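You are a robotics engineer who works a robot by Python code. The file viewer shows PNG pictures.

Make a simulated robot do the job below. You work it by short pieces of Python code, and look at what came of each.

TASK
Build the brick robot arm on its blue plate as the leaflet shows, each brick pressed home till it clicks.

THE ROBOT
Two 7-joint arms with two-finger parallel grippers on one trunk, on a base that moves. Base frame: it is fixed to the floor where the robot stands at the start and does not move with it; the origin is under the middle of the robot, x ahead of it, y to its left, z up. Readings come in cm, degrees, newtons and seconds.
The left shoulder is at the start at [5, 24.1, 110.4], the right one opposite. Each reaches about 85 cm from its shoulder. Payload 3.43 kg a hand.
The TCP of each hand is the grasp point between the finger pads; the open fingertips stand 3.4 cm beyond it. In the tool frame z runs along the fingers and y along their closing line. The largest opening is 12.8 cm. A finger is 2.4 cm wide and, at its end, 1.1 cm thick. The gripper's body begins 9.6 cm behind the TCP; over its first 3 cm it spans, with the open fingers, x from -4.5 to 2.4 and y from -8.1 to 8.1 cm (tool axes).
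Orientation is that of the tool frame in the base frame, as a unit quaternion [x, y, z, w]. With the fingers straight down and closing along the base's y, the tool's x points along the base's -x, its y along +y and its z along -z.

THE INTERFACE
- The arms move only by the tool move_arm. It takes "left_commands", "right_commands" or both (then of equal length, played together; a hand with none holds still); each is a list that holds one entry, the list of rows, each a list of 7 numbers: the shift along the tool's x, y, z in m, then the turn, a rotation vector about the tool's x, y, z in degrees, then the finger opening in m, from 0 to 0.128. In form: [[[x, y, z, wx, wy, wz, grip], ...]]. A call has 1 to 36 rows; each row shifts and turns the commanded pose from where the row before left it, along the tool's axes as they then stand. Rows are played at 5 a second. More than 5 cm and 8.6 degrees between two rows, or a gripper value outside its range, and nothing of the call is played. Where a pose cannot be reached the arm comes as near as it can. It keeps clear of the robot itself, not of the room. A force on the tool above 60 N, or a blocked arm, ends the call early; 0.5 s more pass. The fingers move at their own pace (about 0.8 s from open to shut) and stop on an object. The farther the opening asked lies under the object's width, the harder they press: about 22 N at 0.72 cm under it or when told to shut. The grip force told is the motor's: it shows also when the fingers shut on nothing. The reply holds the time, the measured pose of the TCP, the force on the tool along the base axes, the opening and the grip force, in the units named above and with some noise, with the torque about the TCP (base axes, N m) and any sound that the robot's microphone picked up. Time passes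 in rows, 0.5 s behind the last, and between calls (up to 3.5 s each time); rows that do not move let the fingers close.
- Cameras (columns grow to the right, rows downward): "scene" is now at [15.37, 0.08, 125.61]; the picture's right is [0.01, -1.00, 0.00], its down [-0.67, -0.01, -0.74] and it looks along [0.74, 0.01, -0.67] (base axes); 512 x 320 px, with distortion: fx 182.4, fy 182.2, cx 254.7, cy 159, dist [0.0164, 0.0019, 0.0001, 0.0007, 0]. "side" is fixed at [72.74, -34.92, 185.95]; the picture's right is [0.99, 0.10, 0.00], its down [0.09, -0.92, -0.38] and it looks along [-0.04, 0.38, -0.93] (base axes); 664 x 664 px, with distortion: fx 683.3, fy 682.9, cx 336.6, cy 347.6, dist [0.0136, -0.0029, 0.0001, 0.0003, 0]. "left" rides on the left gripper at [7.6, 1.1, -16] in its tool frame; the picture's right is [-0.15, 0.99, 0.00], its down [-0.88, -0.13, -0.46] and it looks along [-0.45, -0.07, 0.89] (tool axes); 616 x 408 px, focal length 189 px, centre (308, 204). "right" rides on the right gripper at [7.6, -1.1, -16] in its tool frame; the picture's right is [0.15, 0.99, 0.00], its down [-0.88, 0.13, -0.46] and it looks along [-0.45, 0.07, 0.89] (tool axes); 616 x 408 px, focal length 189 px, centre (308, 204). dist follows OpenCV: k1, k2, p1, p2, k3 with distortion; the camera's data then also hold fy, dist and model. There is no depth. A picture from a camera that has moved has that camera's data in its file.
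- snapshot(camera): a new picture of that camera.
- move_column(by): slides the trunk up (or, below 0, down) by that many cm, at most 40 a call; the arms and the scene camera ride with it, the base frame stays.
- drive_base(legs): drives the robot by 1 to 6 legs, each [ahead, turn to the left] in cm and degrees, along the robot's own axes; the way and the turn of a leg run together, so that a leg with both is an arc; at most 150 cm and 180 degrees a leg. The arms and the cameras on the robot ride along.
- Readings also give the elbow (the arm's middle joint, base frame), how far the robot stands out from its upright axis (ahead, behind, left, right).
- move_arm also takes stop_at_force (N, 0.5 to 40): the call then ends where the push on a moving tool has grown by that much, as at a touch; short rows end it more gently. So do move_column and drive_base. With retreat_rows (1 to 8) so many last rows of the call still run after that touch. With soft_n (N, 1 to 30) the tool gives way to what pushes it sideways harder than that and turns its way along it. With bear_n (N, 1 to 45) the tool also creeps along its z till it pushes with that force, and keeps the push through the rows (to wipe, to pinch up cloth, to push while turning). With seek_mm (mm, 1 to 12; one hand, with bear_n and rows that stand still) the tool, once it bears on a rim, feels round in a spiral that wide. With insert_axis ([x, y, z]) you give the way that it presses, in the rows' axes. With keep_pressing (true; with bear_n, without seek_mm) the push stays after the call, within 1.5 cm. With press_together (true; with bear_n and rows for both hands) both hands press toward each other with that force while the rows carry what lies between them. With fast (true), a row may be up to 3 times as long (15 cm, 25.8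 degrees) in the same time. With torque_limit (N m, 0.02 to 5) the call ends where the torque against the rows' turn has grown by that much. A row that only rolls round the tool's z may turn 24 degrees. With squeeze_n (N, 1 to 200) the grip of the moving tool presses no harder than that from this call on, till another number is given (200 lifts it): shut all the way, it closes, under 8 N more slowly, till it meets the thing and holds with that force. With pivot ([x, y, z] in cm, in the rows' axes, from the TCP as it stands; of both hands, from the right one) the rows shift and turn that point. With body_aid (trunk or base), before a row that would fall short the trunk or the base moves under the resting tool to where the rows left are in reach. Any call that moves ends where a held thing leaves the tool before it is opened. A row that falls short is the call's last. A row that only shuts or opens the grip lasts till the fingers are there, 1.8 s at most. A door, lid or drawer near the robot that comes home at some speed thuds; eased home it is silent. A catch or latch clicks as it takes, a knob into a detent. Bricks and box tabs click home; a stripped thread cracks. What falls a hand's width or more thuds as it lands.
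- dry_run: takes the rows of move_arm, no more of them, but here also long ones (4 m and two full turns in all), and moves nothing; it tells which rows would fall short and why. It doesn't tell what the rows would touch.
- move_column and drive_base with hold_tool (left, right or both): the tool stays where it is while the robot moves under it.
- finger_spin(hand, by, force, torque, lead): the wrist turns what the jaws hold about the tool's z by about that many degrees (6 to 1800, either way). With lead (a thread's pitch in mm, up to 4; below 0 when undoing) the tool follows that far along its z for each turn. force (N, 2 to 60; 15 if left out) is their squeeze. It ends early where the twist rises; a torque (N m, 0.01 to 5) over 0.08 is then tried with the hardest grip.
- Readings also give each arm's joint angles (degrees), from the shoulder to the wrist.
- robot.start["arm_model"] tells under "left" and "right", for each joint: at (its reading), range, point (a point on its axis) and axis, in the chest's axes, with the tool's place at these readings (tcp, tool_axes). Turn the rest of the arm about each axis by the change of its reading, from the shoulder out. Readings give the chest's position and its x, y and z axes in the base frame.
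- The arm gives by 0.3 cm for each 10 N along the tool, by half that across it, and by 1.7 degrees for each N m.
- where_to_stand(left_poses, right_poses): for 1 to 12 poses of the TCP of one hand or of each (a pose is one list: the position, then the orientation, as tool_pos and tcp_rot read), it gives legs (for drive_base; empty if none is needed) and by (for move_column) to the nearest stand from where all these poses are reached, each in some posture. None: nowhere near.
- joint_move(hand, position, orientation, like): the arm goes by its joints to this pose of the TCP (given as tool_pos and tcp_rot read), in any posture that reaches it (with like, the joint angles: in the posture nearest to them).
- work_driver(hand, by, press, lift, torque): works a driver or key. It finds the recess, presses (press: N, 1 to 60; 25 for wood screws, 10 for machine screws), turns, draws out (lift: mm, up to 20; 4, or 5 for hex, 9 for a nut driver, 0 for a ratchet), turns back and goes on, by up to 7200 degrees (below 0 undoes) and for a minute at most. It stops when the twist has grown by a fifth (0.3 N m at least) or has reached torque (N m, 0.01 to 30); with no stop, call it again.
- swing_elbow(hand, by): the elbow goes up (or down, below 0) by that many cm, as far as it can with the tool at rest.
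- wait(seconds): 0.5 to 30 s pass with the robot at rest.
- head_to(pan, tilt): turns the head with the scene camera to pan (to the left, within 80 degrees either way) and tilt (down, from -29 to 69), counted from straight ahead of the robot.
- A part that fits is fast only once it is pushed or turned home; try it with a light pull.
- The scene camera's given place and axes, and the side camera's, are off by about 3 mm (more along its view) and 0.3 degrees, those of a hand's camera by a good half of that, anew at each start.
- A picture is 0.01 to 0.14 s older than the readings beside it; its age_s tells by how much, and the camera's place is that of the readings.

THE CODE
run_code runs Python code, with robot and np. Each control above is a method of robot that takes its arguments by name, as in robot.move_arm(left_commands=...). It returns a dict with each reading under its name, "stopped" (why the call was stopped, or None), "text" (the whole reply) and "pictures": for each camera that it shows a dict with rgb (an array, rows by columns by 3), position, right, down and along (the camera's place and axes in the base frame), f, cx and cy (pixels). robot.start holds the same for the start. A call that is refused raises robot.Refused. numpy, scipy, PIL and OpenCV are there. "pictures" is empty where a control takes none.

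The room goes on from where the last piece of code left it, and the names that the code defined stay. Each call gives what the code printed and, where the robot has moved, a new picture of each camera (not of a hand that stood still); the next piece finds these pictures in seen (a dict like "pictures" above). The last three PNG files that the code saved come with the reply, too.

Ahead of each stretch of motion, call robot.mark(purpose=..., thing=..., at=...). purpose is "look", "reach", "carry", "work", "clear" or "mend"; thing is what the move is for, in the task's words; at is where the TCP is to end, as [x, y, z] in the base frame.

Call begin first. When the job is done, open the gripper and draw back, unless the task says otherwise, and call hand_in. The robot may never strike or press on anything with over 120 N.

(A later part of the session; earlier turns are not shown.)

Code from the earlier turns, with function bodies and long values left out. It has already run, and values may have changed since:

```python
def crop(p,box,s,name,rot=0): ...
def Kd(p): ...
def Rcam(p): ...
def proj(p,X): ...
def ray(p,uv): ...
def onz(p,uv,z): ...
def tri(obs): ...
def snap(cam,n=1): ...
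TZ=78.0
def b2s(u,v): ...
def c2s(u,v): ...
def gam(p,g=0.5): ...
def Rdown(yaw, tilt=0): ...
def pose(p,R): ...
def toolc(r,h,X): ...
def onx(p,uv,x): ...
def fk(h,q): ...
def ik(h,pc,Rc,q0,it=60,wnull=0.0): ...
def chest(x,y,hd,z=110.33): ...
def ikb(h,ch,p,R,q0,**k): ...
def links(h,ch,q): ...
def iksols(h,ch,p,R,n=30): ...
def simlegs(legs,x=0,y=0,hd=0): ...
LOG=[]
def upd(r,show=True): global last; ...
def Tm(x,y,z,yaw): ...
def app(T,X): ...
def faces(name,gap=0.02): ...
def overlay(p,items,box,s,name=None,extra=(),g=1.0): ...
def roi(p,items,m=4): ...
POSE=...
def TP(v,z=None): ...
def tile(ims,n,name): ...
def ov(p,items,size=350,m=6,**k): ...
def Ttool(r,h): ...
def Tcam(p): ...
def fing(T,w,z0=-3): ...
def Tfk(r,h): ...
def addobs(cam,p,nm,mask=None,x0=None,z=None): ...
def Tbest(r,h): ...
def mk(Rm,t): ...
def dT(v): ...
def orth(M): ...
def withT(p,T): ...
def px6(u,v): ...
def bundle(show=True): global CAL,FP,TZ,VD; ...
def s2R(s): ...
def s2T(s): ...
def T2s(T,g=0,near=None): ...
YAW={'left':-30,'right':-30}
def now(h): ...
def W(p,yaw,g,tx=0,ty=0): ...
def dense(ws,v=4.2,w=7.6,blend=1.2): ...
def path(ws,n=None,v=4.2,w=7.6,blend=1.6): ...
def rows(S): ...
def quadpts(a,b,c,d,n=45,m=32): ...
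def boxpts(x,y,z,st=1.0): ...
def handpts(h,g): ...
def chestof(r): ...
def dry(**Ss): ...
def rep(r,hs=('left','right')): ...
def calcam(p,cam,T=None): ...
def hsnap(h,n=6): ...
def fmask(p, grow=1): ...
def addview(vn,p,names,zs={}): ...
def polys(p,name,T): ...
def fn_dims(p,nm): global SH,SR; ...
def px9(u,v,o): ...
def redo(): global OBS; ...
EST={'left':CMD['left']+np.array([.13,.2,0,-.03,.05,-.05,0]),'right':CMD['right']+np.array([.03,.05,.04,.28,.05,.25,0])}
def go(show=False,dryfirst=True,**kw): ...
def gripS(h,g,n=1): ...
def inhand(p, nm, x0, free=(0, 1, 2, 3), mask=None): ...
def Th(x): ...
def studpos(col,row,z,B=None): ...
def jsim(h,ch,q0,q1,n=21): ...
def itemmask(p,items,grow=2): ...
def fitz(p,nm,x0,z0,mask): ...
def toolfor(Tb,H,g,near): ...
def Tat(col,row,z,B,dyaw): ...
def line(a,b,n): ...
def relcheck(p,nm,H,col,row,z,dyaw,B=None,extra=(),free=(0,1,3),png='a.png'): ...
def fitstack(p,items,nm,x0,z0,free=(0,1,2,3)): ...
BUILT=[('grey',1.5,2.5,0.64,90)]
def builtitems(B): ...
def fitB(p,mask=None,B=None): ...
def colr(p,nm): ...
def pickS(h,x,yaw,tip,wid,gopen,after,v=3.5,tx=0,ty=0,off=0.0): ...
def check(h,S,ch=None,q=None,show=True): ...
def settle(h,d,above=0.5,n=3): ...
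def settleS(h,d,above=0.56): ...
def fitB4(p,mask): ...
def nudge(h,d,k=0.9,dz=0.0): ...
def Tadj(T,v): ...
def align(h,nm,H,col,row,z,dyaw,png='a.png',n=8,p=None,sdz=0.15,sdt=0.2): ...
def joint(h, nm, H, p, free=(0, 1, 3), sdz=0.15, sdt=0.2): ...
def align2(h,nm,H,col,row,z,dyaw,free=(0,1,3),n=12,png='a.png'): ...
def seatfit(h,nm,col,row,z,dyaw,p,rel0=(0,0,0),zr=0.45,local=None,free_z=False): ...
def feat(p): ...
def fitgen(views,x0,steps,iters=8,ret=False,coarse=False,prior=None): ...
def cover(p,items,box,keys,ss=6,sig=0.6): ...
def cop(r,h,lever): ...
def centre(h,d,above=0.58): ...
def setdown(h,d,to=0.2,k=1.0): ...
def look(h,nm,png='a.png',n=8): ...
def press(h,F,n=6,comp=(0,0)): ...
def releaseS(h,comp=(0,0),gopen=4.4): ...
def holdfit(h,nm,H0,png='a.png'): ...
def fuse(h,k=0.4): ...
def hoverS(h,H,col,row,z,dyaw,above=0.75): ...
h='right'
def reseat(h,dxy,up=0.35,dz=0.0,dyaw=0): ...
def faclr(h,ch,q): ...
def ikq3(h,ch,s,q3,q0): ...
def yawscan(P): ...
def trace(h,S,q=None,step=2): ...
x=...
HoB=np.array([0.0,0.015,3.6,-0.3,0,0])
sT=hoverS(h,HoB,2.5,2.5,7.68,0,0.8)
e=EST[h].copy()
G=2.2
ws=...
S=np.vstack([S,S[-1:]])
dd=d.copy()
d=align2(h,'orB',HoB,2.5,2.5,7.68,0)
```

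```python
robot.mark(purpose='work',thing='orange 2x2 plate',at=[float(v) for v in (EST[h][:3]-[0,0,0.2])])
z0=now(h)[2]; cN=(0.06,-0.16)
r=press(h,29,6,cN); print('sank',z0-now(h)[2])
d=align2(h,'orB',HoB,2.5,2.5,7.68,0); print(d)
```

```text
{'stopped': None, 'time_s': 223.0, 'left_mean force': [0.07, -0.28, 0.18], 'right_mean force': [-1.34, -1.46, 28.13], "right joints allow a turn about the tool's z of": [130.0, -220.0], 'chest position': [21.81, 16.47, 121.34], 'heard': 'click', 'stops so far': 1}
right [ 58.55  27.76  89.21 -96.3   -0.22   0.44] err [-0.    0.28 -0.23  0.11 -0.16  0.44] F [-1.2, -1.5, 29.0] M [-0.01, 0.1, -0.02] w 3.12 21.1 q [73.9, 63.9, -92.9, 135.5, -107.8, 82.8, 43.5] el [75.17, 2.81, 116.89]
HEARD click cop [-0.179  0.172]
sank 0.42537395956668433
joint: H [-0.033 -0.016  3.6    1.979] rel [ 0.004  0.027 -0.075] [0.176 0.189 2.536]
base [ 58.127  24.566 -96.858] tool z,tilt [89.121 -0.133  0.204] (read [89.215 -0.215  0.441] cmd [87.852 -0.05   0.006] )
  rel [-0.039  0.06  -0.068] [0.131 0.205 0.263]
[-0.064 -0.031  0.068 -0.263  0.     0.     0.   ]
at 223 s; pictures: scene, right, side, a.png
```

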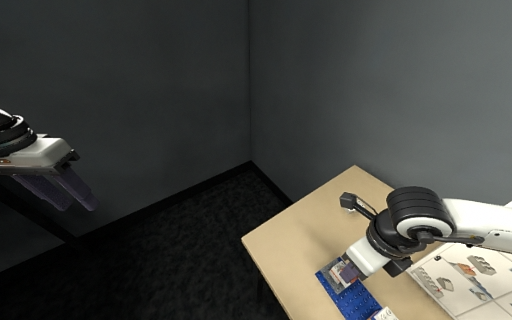

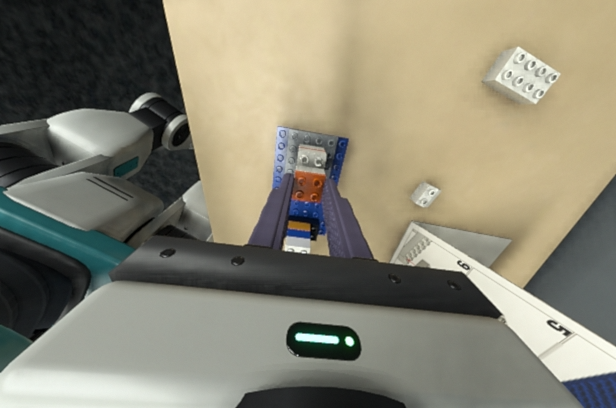

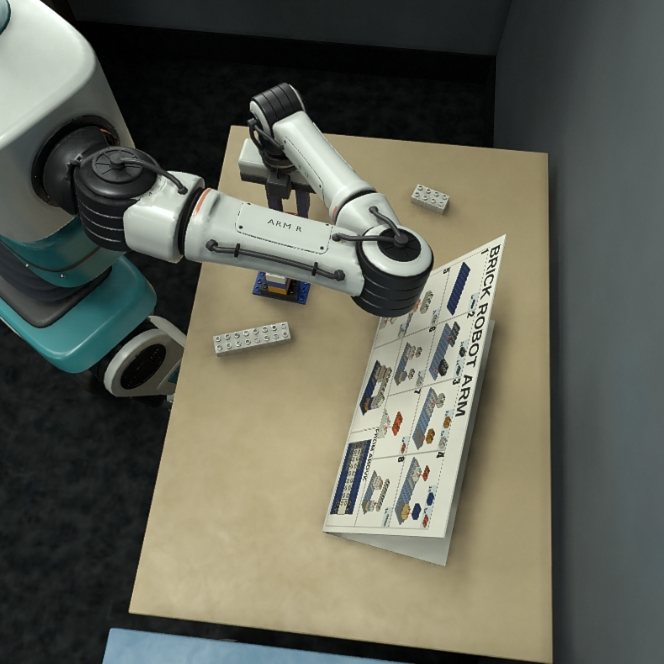

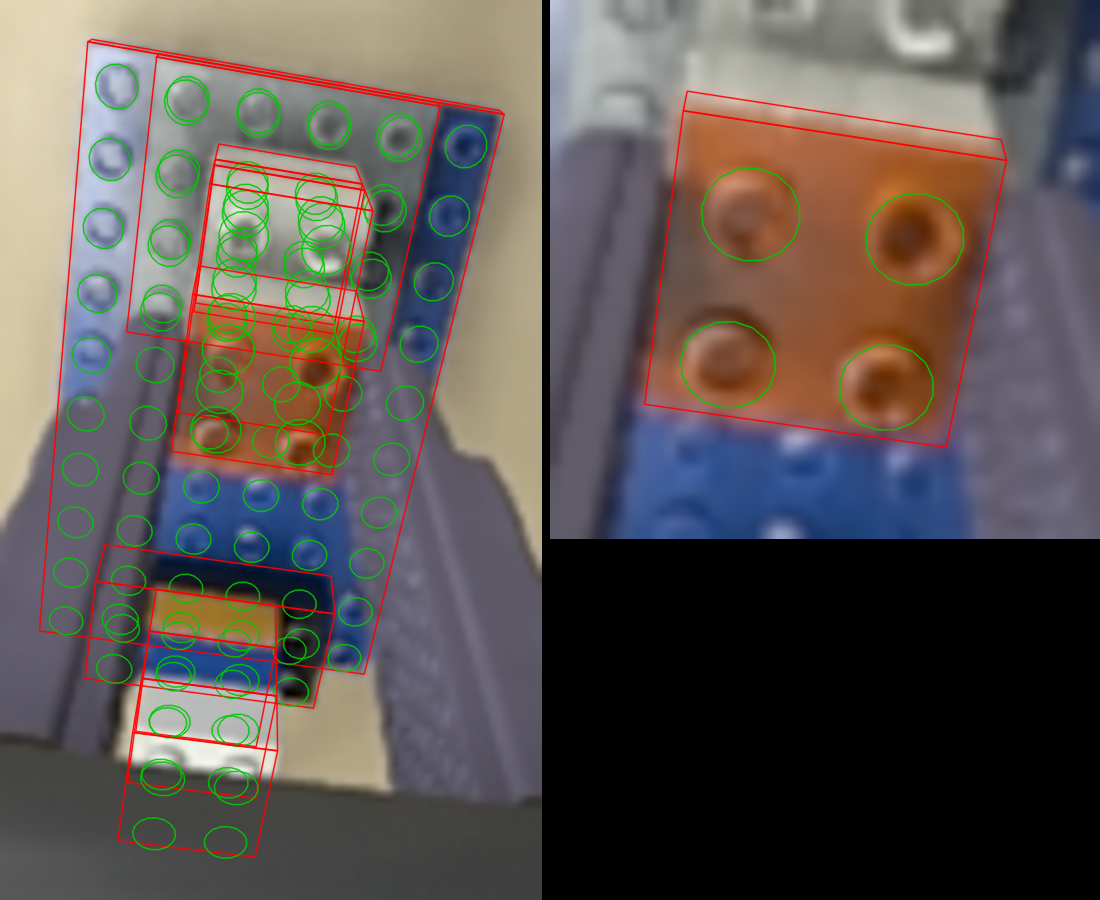

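```python
BUILT.append(('orB',2.5,2.5,7.68,0))
for i,l in enumerate(LOG):
    if l.get('heard'): print(i,l['time_s'],l['heard'],l['left_wrist_force'],l['right_wrist_force'],l['left_width'],l['right_width'])
Rl=releaseS(h,cN,4.6)
up=Rl[-1].copy(); up[2]=94
S=np.vstack([Rl[:-1],path([Rl[-1],up],v=2.5)]); check(h,S)
robot.mark(purpose='clear',thing='orange 2x2 plate',at=[float(v) for v in up[:3]])
r=go(right=S); fuse(h)
if r is not None and not r['stopped']:
    p=hsnap(h,8); feat(p); B=fitB(p,fmask(p)); print(B); ov(p,builtitems(B),800,name='a.png',g=0.8)
    robot.mark(purpose='reach',thing='white 2x8 brick',at=[57.9,3.6,94.0])
    r=upd(robot.drive_base(legs=[[0,-36]]),False); print(r['stopped'],r['robot x, y, heading'],r['chest position'])
    CMD={}
    for hh in ('left','right'):
        YAW[hh]-=36; EST[hh]=now(hh); YAW[hh]=EST[hh][3]
    print(EST)
```

```text
12 46.7 click [-3.9, 2.9, 40.8] [-0.2, -0.1, 0.1] 3.69 3.07
24 66.8 click [0.7, -0.9, 0.0] [-1.0, -6.9, 30.5] 3.06 3.05
41 110.5 click [1.0, 2.6, 32.6] [-0.7, 0.3, -0.5] 3.1 3.1
45 117.6 click [0.0, 0.4, -0.2] [-0.8, -0.7, 30.1] 5.18 3.1
53 130.3 click [0.7, 0.0, 0.0] [-0.1, -1.5, 28.4] 5.18 3.1
58 142.2 click [0.1, -0.2, -0.7] [-0.2, -1.4, 28.2] 5.18 3.09
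65 157.5 click [-0.7, 0.3, 0.1] [-0.1, -1.6, 28.7] 5.18 3.07
74 173.0 click [0.2, 0.6, 0.5] [-0.9, -2.2, 28.0] 5.18 3.06
83 205.2 click [0.0, -1.3, -0.8] [0.8, -4.2, 29.2] 5.18 3.11
88 223.0 click [0.6, -0.3, 0.3] [-1.2, -1.5, 29.0] 5.18 3.12
right rows 9 clr [17.1 41.5  6.5 13. ] err 0.01 mg 6 q [ 80.  65. -88. 138. -98.  88.  44.] el [ 75.   3. 119.]
{'stopped': None, 'time_s': 225.0, "right joints allow a turn about the tool's z of": [130.0, -210.0], 'chest position': [21.99, 16.45, 121.13], 'stops so far': 1}
right [ 58.51  27.69  94.17 -96.19  -0.13   0.08] err [ 0.01  0.07  0.17  0.22 -0.08  0.08] F [1.6, 0.5, -0.1] M [0.01, 0.0, -0.01] w 4.59 0.1 q [79.6, 64.6, -87.0, 138.0, -97.8, 89.1, 43.9] el [75.39, 2.62, 118.75]
[ 58.051  24.492 -96.846]
None [22.19, 16.4, 17.8] [21.98, 16.47, 121.13]
{'left': array([ 46.75 ,  67.028, 103.154,  18.263,   0.087,  -0.111,   5.2  ]), 'right': array([  58.041,    3.904,   94.11 , -133.099,   -0.029,   -0.047,    4.6  ])}
at 227 s; pictures: scene, right, left, side, a.png
```

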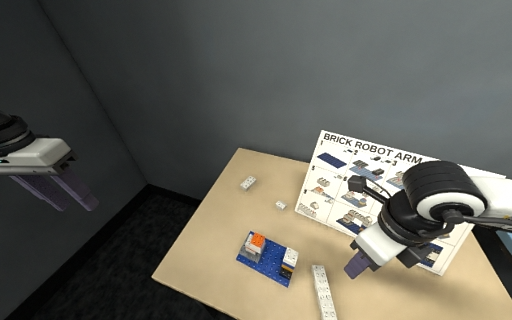

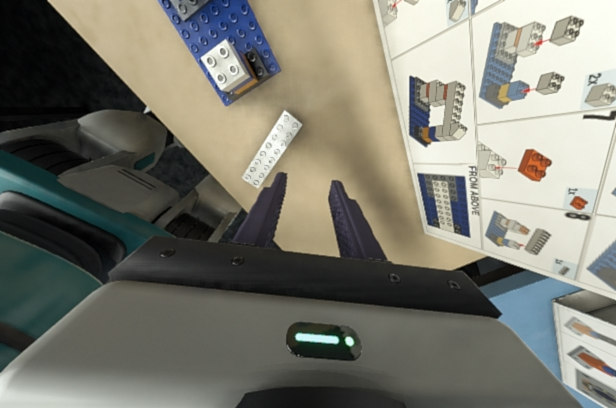

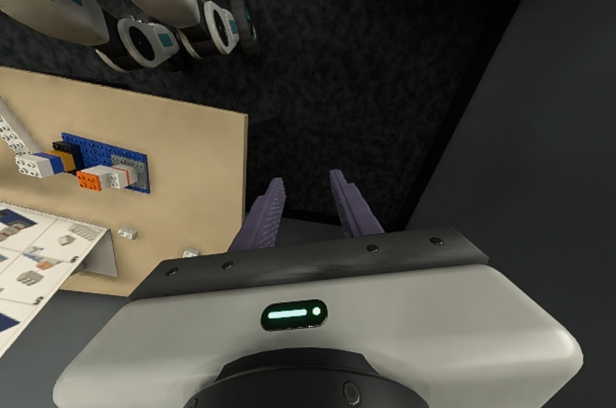

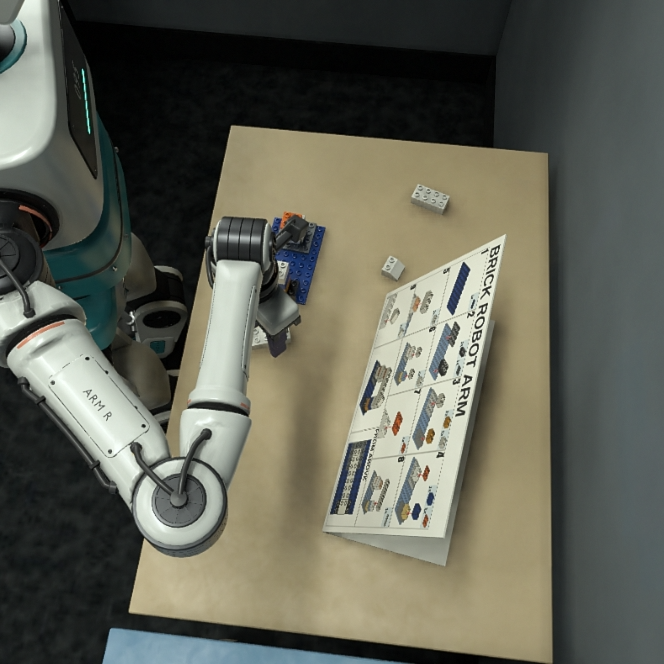

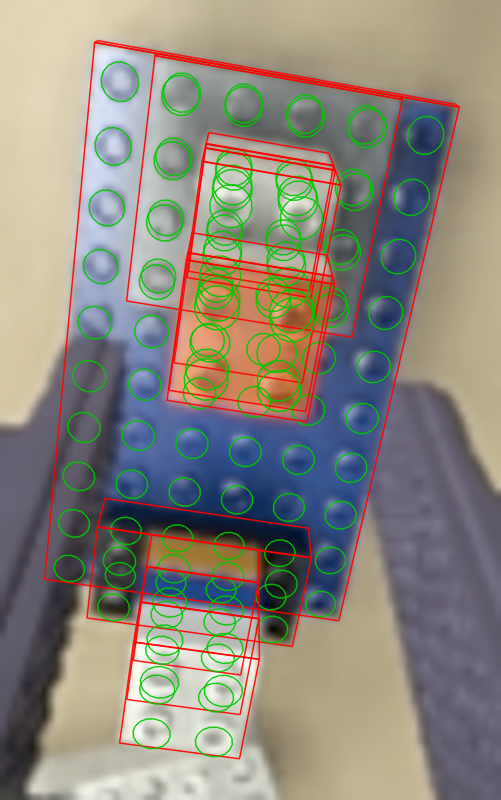

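```python
POSE['base']=list(B)
x=look(h,'w28'); print(x)
ps=calcam(snap('side',4),'side'); feat(ps)
pc=calcam(snap('scene',6),'scene') if 'scene' in CAL else None
print(CAL.keys())
```

```text
w28 [53.804  8.329 18.311] prior [53.907  8.245 18.154] freez [53.766  8.315 18.228 77.756]
read-cmd [0. 0.]
[53.804  8.329 18.311]
dict_keys(['side', 'scene', 'left', 'right'])
at 227 s; pictures: a.png
```

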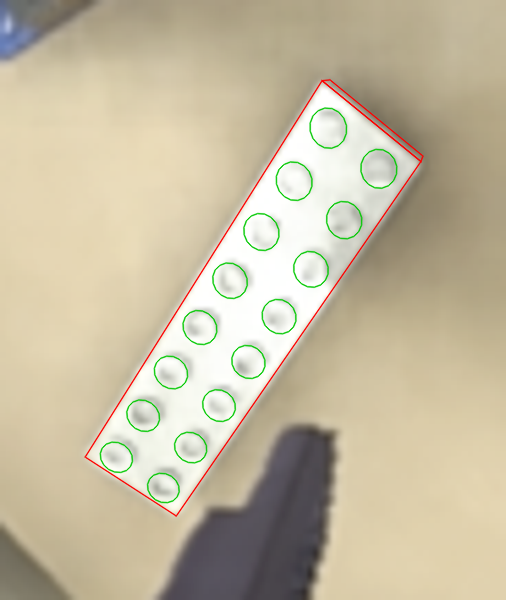

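```python
e=EST[h].copy(); xm=(x+np.array(POSE['w28']))/2; xm=0.7*x+0.3*np.array([53.907,8.245,18.154]); yw=xm[2]-180
gp=W([xm[0],xm[1],TZ+3.4+0.55],yw,4.8)
A=path([e,gp+[0.1,-0.1,4.5,2,0,0,0],gp+[0,0,2,0,0,0,0]],v=2.6,w=6.5,blend=1.2)
A=np.vstack([A[:-1],line(A[-2],gp,3)[1:]]); gc=gp.copy(); gc[6]=2.2
S=np.vstack([A,[gc],[gc]]); print(S.round(2)); check(h,S)
robot.mark(purpose='reach',thing='white 2x8 brick',at=[float(v) for v in gp[:3]])
r=go(right=S)
H28=holdfit(h,'w28',np.array([0,0,3.95,0,0,0.]))
```

```text
[[  58.04    3.9    94.11 -133.1    -0.03   -0.05    4.6 ]
 [  57.74    4.22   93.54 -135.07   -0.03   -0.04    4.61]
 [  56.9     5.1    91.95 -140.53   -0.02   -0.03    4.66]
 [  55.96    6.08   90.19 -146.58   -0.01   -0.02    4.7 ]
 [  55.03    7.06   88.43 -152.64   -0.01   -0.01    4.75]
 [  54.19    7.93   86.59 -158.21   -0.     -0.      4.79]
 [  53.87    8.27   84.61 -161.12   -0.     -0.      4.8 ]
 [  53.86    8.28   83.69 -161.32   -0.     -0.      4.8 ]
 [  53.85    8.29   82.78 -161.53   -0.     -0.      4.8 ]
 [  53.83    8.3    81.86 -161.74    0.      0.      4.8 ]
 [  53.83    8.3    81.86 -161.74    0.      0.      2.2 ]
 [  53.83    8.3    81.86 -161.74    0.      0.      2.2 ]]
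right rows 11 clr [16.  41.   0.5 20.2] err 0.02 mg 6 q [  63.   51.  -98.  132. -123.   81.   85.] el [ 59. -21. 111.]
{'stopped': None, 'time_s': 230.3, 'left_mean force': [0.32, -0.21, 0.21], 'right_mean force': [-0.47, 0.48, 0.1], "right joints allow a turn about the tool's z of": [120.0, -280.0], 'chest position': [21.98, 16.42, 121.47], 'stops so far': 1}
right [  53.9     8.23   81.92 -161.84   -0.36   -0.14] err [ 0.06 -0.08  0.07 -0.1  -0.36 -0.14] F [0.3, 1.0, -1.0] M [0.02, -0.02, 0.01] w 3.07 19.2 q [61.9, 50.5, -97.4, 131.7, -123.0, 81.4, 84.9] el [59.02, -20.58, 111.12]
H [ 0.005 -0.005  3.95  -0.034  0.     0.   ] freez [ 0.008 -0.008  3.947 -0.265  0.     0.   ]
at 230 s; pictures: scene, right, side, a.png
```

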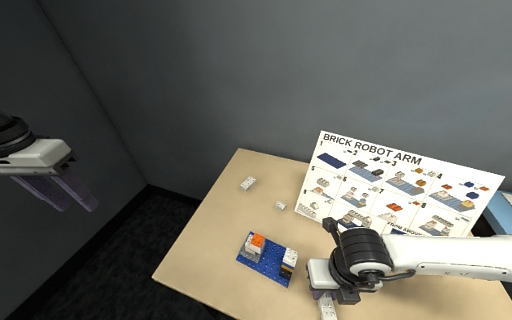

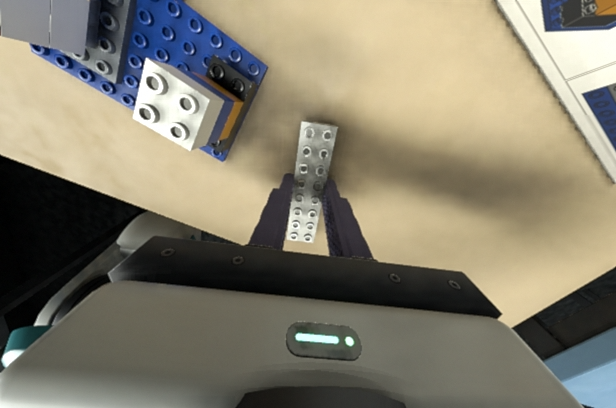

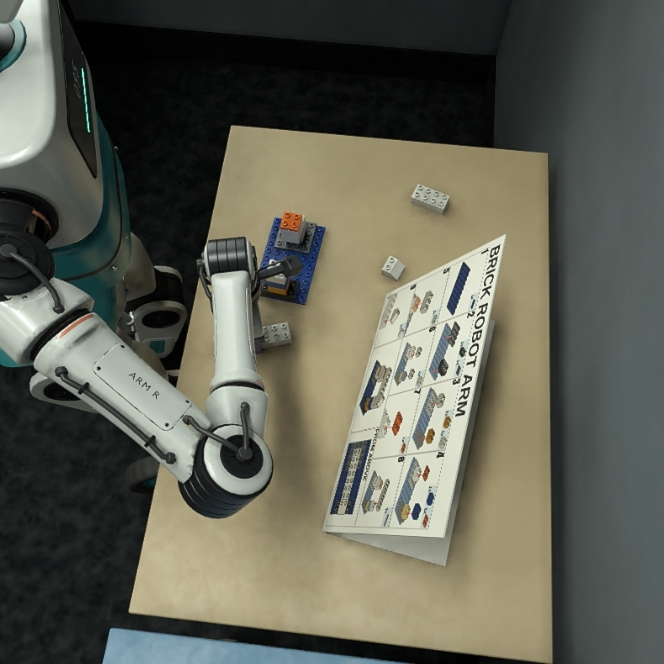

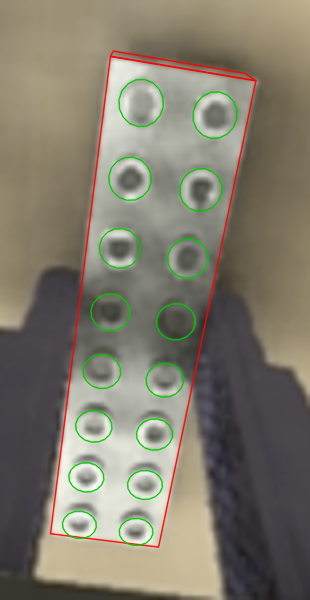

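```python
H28=np.array([0.005,-0.005,3.96,-0.15,0,0])
YAW[h]=-97; sT=hoverS(h,H28,5.5,2.5,8.32,0,0.85); YAW[h]=EST[h][3]; print(sT)
e=EST[h].copy(); G=2.2
ws=[e,e+[0.1,0,4,4,0,0,0],W([54.6,10,91.5],-135,G),W([57.3,20,93.3],-101,G),sT+[0,0,1.2,0,0,0,0],sT]
S=path(ws,v=3.0,w=7,blend=1.3); S=np.vstack([S,S[-1:]]); check(h,S)
from scipy.spatial import cKDTree
Bp=TP(POSE['base']); obs=np.vstack([app(Bp,boxpts(((c-4.5)*1.6-1.6,(c-4.5)*1.6+1.6),(-1.6,1.6),(0,8.77))) for c in (1.5,2.5,8.5)]); tr=cKDTree(obs)
print([round(tr.query(app(s2T(s)@Th(H28),boxpts((-6.4,6.4),(-1.6,1.6),(0,1.9))))[0].min(),1) for s in S])
robot.mark(purpose='carry',thing='white 2x8 brick',at=[float(v) for v in sT[:3]])
r=go(right=S); fuse(h)
d=align2(h,'w28',H28,5.5,2.5,8.32,0); print(d)
```

```text
[ 57.865  22.898  91.039 -96.696   0.      0.      2.2  ]
right rows 14 clr [17.6 42.2  0.5 19.6] err 0.02 mg 7 q [  79.   24.  -92.  113. -101.   88.   24.] el [ 65.  -6. 116.]
[np.float64(4.6), np.float64(4.5), np.float64(4.2), np.float64(3.3), np.float64(2.2), np.float64(1.3), np.float64(1.0), np.float64(1.4), np.float64(1.7), np.float64(2.1), np.float64(2.4), np.float64(2.2), np.float64(1.1), np.float64(0.4), np.float64(0.4)]
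{'stopped': None, 'time_s': 233.3, "right joints allow a turn about the tool's z of": [160.0, -190.0], 'chest position': [21.95, 16.46, 121.19], 'stops so far': 1}
right [ 57.92  22.83  91.22 -97.    -0.2   -0.09] err [ 0.05 -0.07  0.18 -0.3  -0.2  -0.09] F [0.1, -0.3, 0.5] M [-0.01, -0.02, 0.0] w 3.07 18.5 q [79.2, 24.1, -90.8, 112.8, -101.2, 89.2, 23.9] el [64.8, -6.28, 115.65]
joint: H [-0.003 -0.019  3.96  -0.107] rel [0.068 0.06  0.926] [ 0.211 -0.073 -0.272]
base [ 58.035  24.479 -96.826] tool z,tilt [91.101 -0.159 -0.096] (read [91.218 -0.2   -0.087] cmd [91.11  -0.08  -0.035] )
  rel [0.058 0.084 0.912] [ 0.159 -0.096 -0.325]
[-0.076  0.067 -0.912  0.325  0.     0.     0.   ]
at 233 s; pictures: scene, right, side, a.png
```

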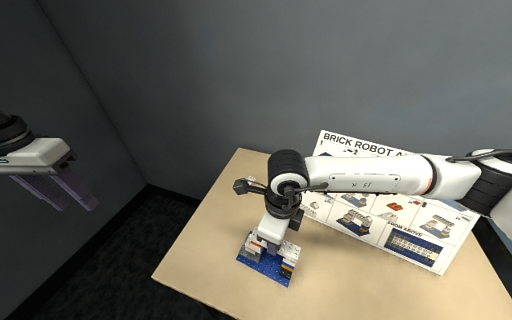

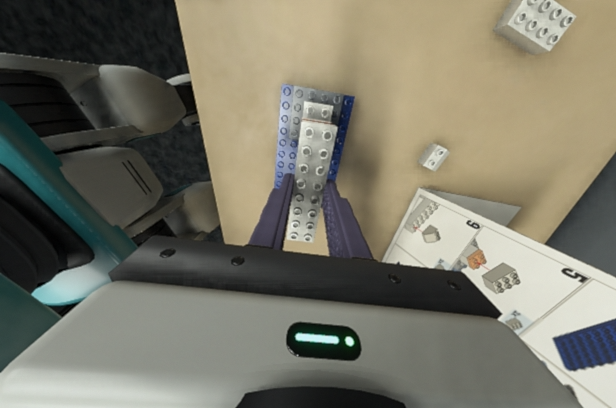

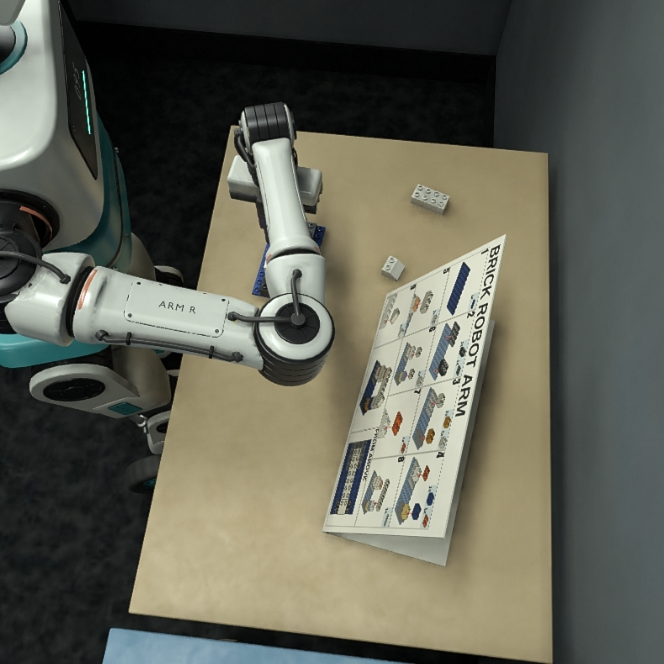

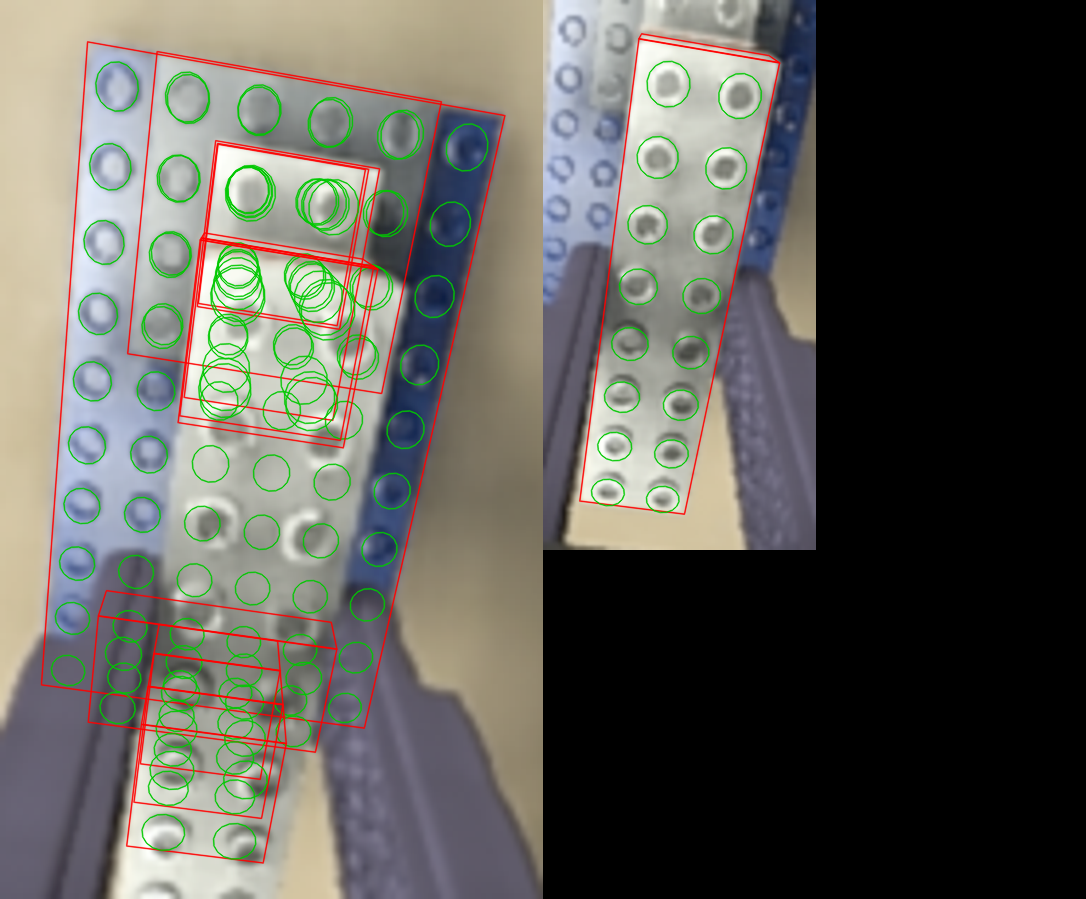

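```python
robot.mark(purpose='carry',thing='white 2x8 brick',at=[float(v) for v in (EST[h][:3]+d[:3]+[0,0,.6])])
dd=d.copy(); dd[:2]=[-0.025,0.06]; dd[3]=0.27
r=centre(h,dd,0.62)
d=align2(h,'w28',H28,5.5,2.5,8.32,0); print(d)
```

```text
{'stopped': None, 'time_s': 233.8, "right joints allow a turn about the tool's z of": [160.0, -190.0], 'chest position': [21.96, 16.47, 121.19], 'stops so far': 1}
right [ 57.87  22.92  90.88 -96.48  -0.14  -0.05] err [ 0.01 -0.    0.06  0.07 -0.06 -0.01] F [0.0, 0.2, -0.4] M [-0.03, 0.0, -0.01] w 3.07 19.1 q [78.9, 23.9, -91.1, 112.6, -101.6, 88.9, 23.4] el [64.54, -6.31, 115.33]
joint: H [-0.002 -0.016  3.96  -0.17 ] rel [0.009 0.02  0.577] [ 0.134 -0.064  0.345]
base [ 58.046  24.52  -96.981] tool z,tilt [90.737 -0.152 -0.051] (read [90.884 -0.144 -0.046] cmd [90.819 -0.08  -0.035] )
  rel [0.003 0.027 0.548] [ 0.152 -0.05   0.354]
[-0.026  0.006 -0.548 -0.354  0.     0.     0.   ]
at 234 s; pictures: scene, right, side, a.png
```

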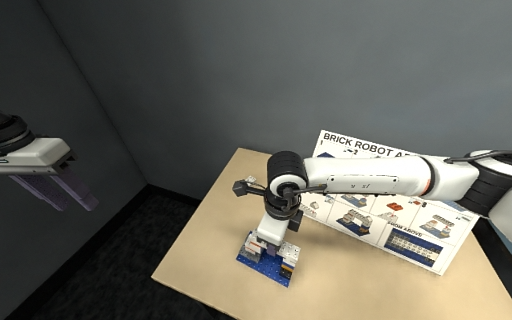

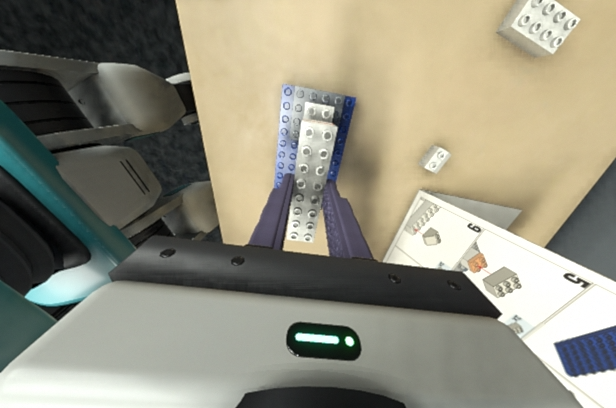

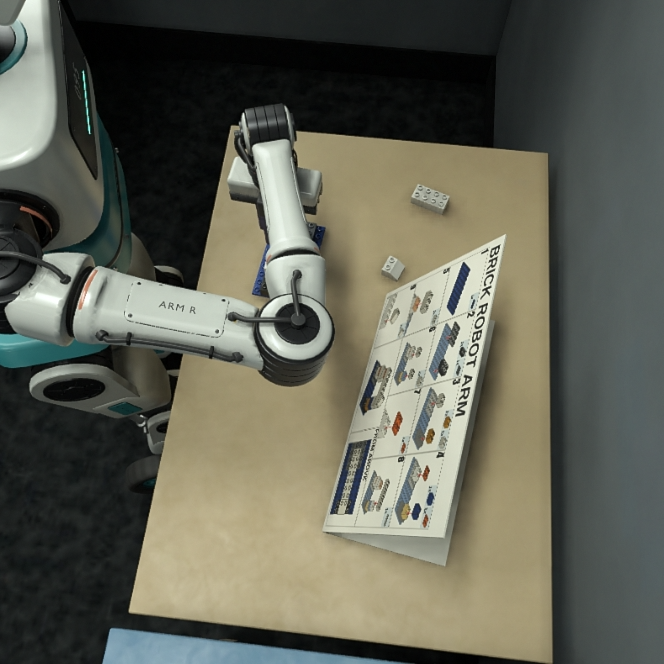

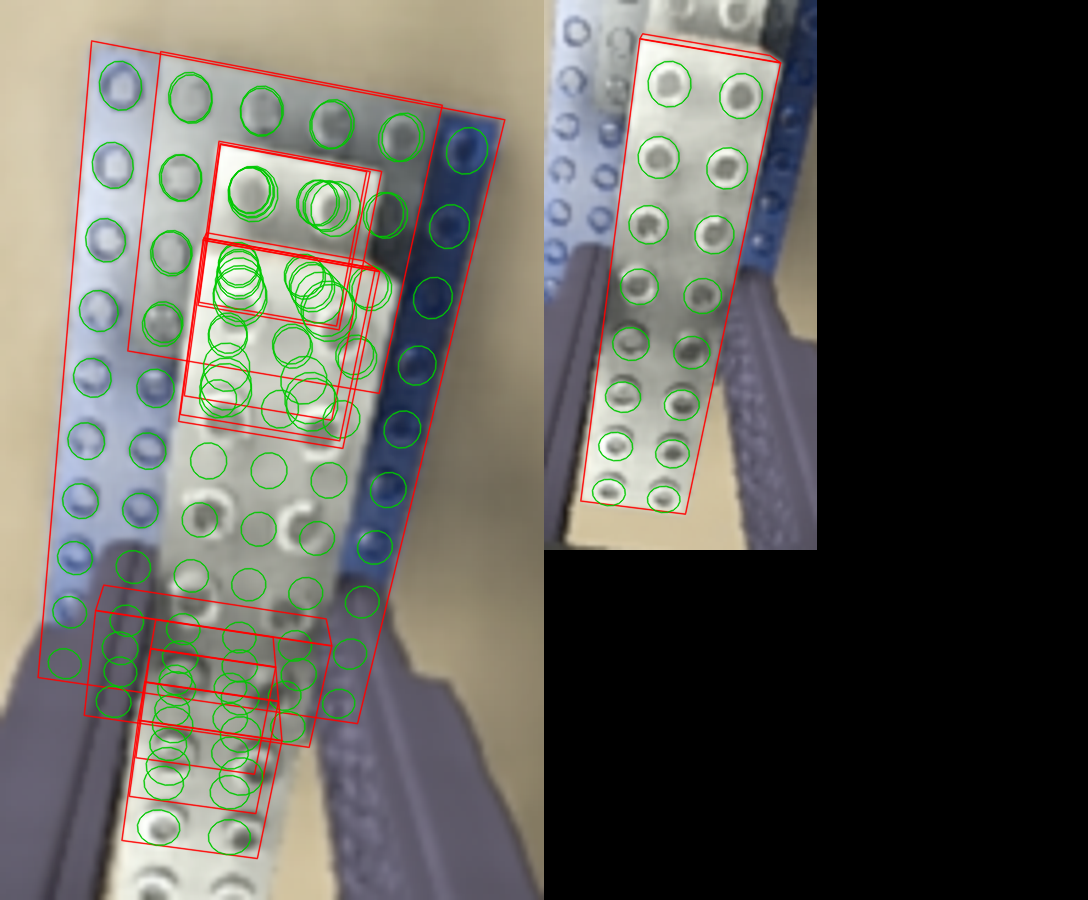

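```python
robot.mark(purpose='carry',thing='white 2x8 brick',at=[float(v) for v in (EST[h][:3]+d[:3]+[0,0,.3])])
e=EST[h].copy(); b=e.copy(); b[2]+=d[2]+0.17; b[3]-=0.08
r=go(right=np.array([e,(e+b)/2,b,b,b]))
print(cop(r,h,4))
d=align2(h,'w28',H28,5.5,2.5,8.32,0); print(d)
```

```text
{'stopped': None, 'time_s': 234.7, 'left_mean force': [-0.04, -0.04, -0.2], 'right_mean force': [-0.07, -0.7, 2.71], "right joints allow a turn about the tool's z of": [160.0, -190.0], 'chest position': [21.94, 16.46, 121.2], 'stops so far': 1}
right [ 57.87  22.9   90.6  -96.58  -0.22   0.03] err [ 0.01 -0.03  0.15  0.05 -0.14  0.06] F [0.2, -0.8, 3.7] M [0.0, 0.01, -0.02] w 3.07 19.3 q [78.6, 23.9, -91.4, 112.6, -102.1, 88.6, 23.5] el [64.75, -6.33, 115.34]
[-0.486  0.865]
joint: H [-0.003 -0.009  3.96  -0.051] rel [-0.006  0.059  0.29 ] [0.15  0.034 0.339]
base [ 58.013  24.471 -96.925] tool z,tilt [90.457 -0.175 -0.004] (read [90.595 -0.223  0.028] cmd [90.44  -0.08  -0.035] )
  rel [-0.023  0.053  0.268] [ 0.175 -0.003  0.199]
[-0.055 -0.016 -0.268 -0.199  0.     0.     0.   ]
at 235 s; pictures: scene, side, a.png
```

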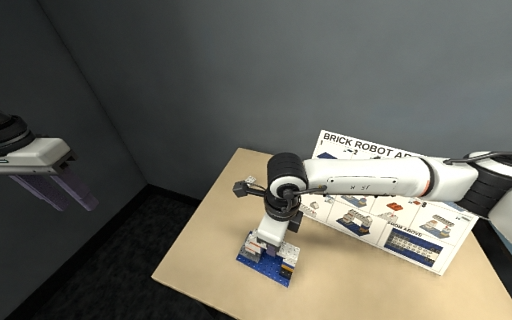

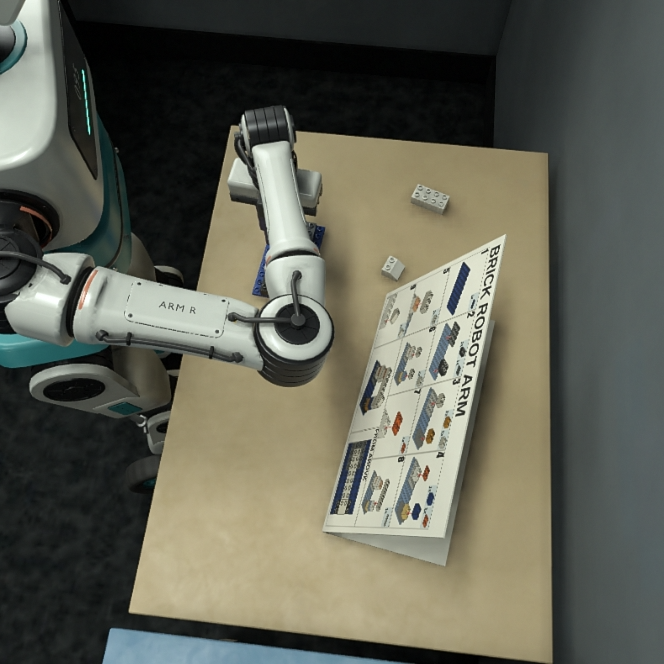

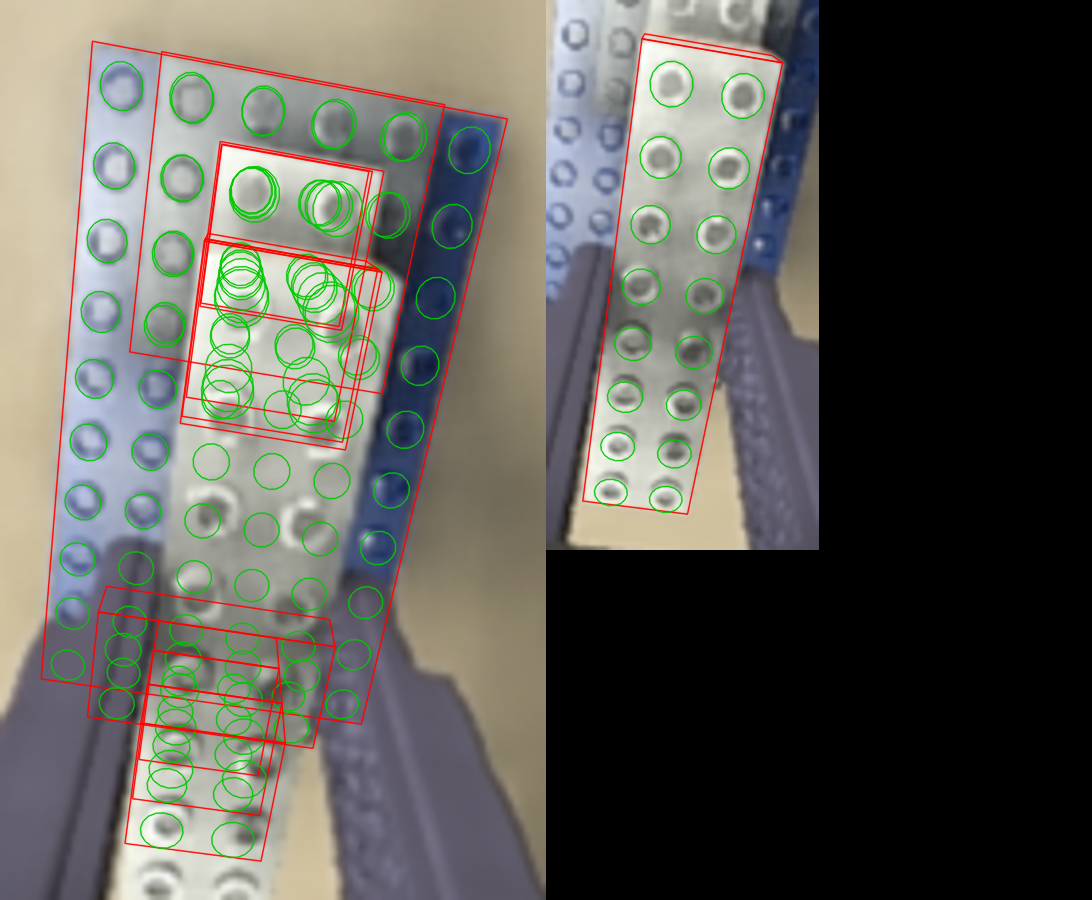

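```python
robot.mark(purpose='work',thing='white 2x8 brick',at=[float(v) for v in (EST[h][:3]-[0,0,0.2])])
z0=now(h)[2]; cM=(0.0,-0.17)
r=press(h,30.5,6,cM); print('sank',z0-now(h)[2]); print([l for l in r['text'].split('\n') if 'heard' in l or 'click' in l])
d=align2(h,'w28',H28,5.5,2.5,8.32,0,free=(0,1,2,3,5)); print(d)
```

```text
{'stopped': None, 'time_s': 236.1, 'left_mean force': [-0.02, 0.33, 0.17], 'right_mean force': [-0.61, -1.65, 28.34], "right joints allow a turn about the tool's z of": [160.0, -190.0], 'chest position': [21.82, 16.44, 121.22], 'heard': 'click', 'stops so far': 1}
right [ 57.9   22.89  90.25 -96.46  -0.3    0.15] err [ 0.04  0.13 -0.19  0.17 -0.22  0.19] F [-0.8, -2.2, 31.9] M [-0.22, 0.22, -0.08] w 3.07 19.2 q [78.1, 24.0, -91.6, 112.3, -102.7, 88.2, 23.1] el [64.83, -6.58, 114.82]
HEARD click cop [-0.589 -0.414]
sank 0.3403498784449681
['heard: click']
joint: H [-0.025 -0.011  3.959  0.018] rel [ 0.     0.07  -0.046] [ 0.123 -0.708  0.415]
base [ 58.048  24.474 -96.811] tool z,tilt [90.184 -0.215  0.088] (read [90.255 -0.298  0.151] cmd [88.755 -0.08  -0.035] )
  rel [-0.024  0.055 -0.005] [0.215 0.089 0.198]
[-0.058 -0.017  0.005 -0.198  0.     0.     0.   ]
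at 236 s; pictures: scene, right, side, a.png
```

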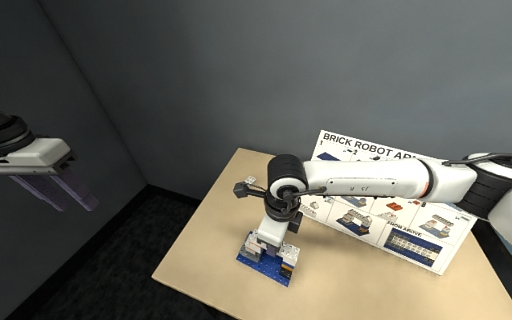

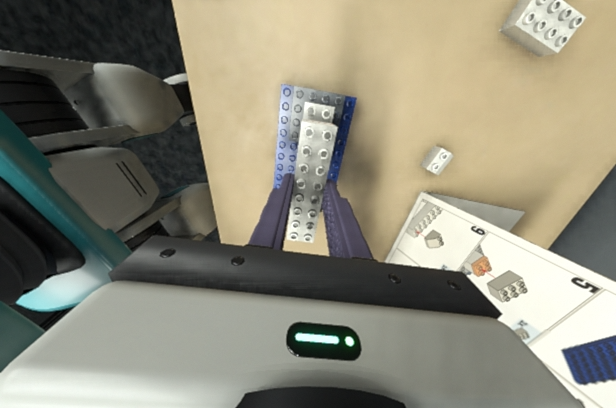

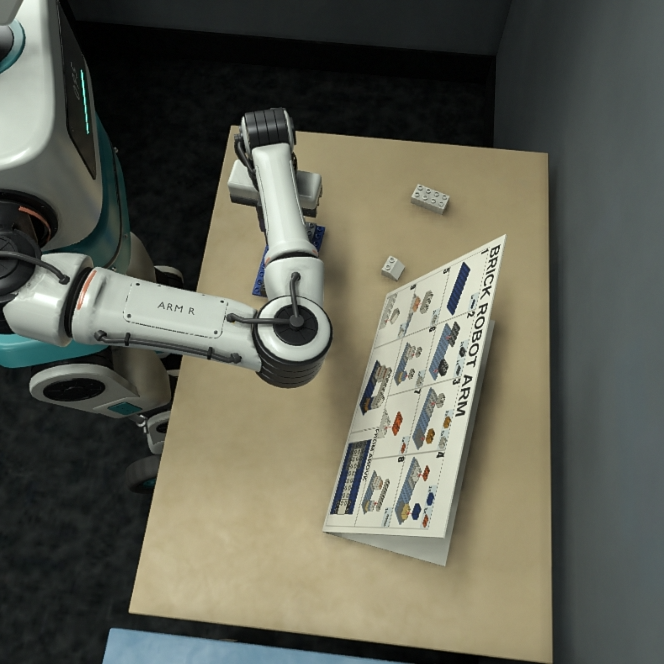

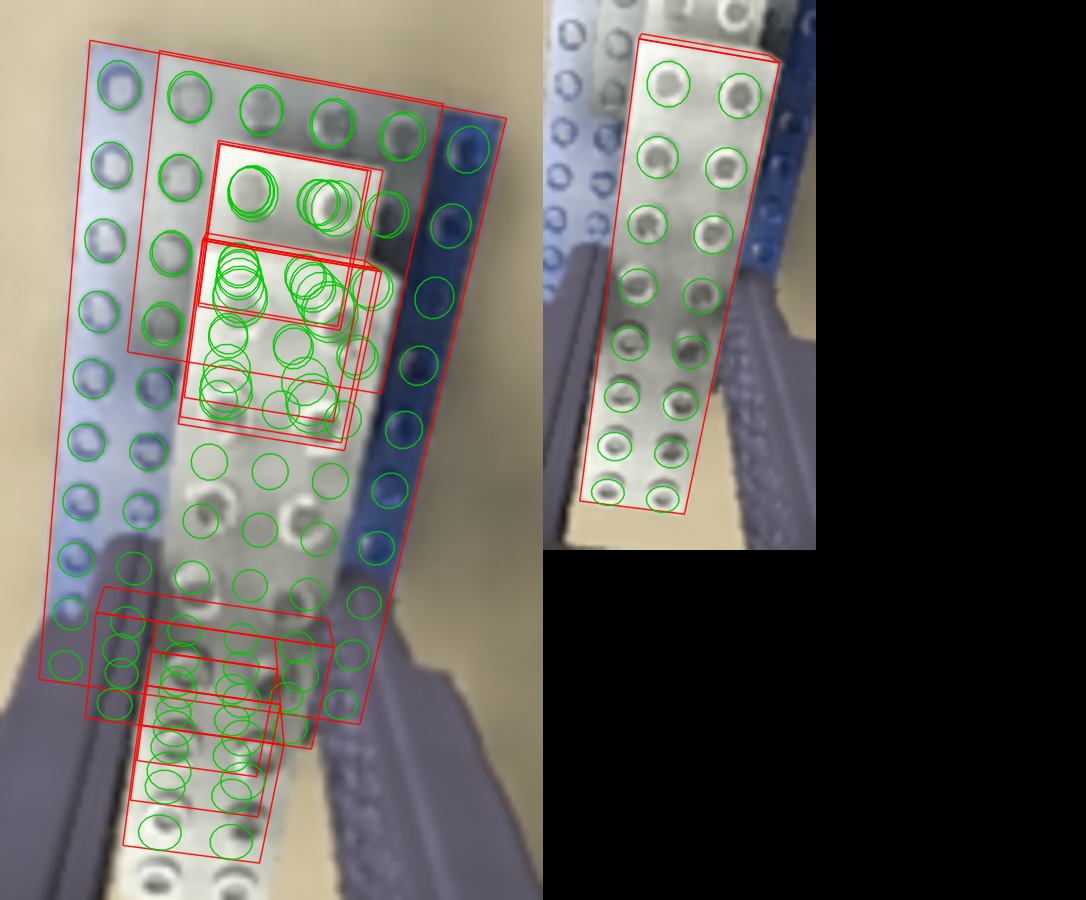

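```python
BUILT.append(('w28',5.5,2.5,8.32,0))
xs=POSE['slope']; 
Rl=releaseS(h,cM,4.4); e=Rl[-1]
hv=W([xs[0],xs[1]+0.1,86.6],xs[2],4.3)
ws=[e,e+[0,0,3.6,0,0,0,0],W([65,24,95],-70,4.3),W([75,24.6,91],-28,4.3),hv]
S=np.vstack([Rl[:-1],path(ws,v=3.2,w=7.2,blend=1.3)]); check(h,S)
check(h,np.array([hv,W([xs[0],xs[1],TZ+3.65],xs[2],4.3)]))
obs=np.vstack([obs,app(Bp,boxpts((-4.8,8.0),(-1.6,1.6),(8.32,10.7)))]); tr=cKDTree(obs)
print([round(float(tr.query(app(s2T(s),handpts(h,s[6])))[0].min()),1) for s in S])
robot.mark(purpose='reach',thing='white slope brick',at=[float(v) for v in hv[:3]])
r=go(right=S); fuse(h)
x=look(h,'slope'); print(x)
```

```text
right rows 19 clr [ 2.4 25.   5.3 13.1] err 0.02 mg 24 q [ 79.  17. -92.  67. -98.  81. -89.] el [ 64.  -3. 115.]
right rows 1 clr [ 0.8 25.   0.2 10.7] err 0.00 mg 35 q [ 75.  15. -96.  63. -98.  75. -90.] el [ 64.  -2. 113.]
[0.3, 0.3, 0.3, 0.3, 0.6, 0.7, 0.7, 1.9, 2.5, 2.7, 2.9, 3.3, 4.3, 5.7, 7.4, 9.4, 11.3, 13.1, 14.4, 14.3]
{'stopped': None, 'time_s': 240.4, "right joints allow a turn about the tool's z of": [260.0, -80.0], 'chest position': [22.03, 16.47, 121.26], 'stops so far': 1}
right [ 76.83  24.38  86.76 -22.08  -0.07   0.1 ] err [ 0.04  0.09  0.16  0.11 -0.07  0.1 ] F [-0.6, -0.2, -0.3] M [0.0, 0.01, 0.02] w 4.29 0.1 q [78.6, 17.2, -91.7, 67.9, -98.2, 81.2, -88.5] el [64.51, -2.69, 115.3]
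slope [ 76.826  24.26  -23.206] prior [ 76.784  24.196 -22.19 ] freez [ 76.771  24.27  -23.4    78.079]
read-cmd [0.025 0.053]
[ 76.801  24.207 -23.273]
at 240 s; pictures: scene, right, side, a.png
```

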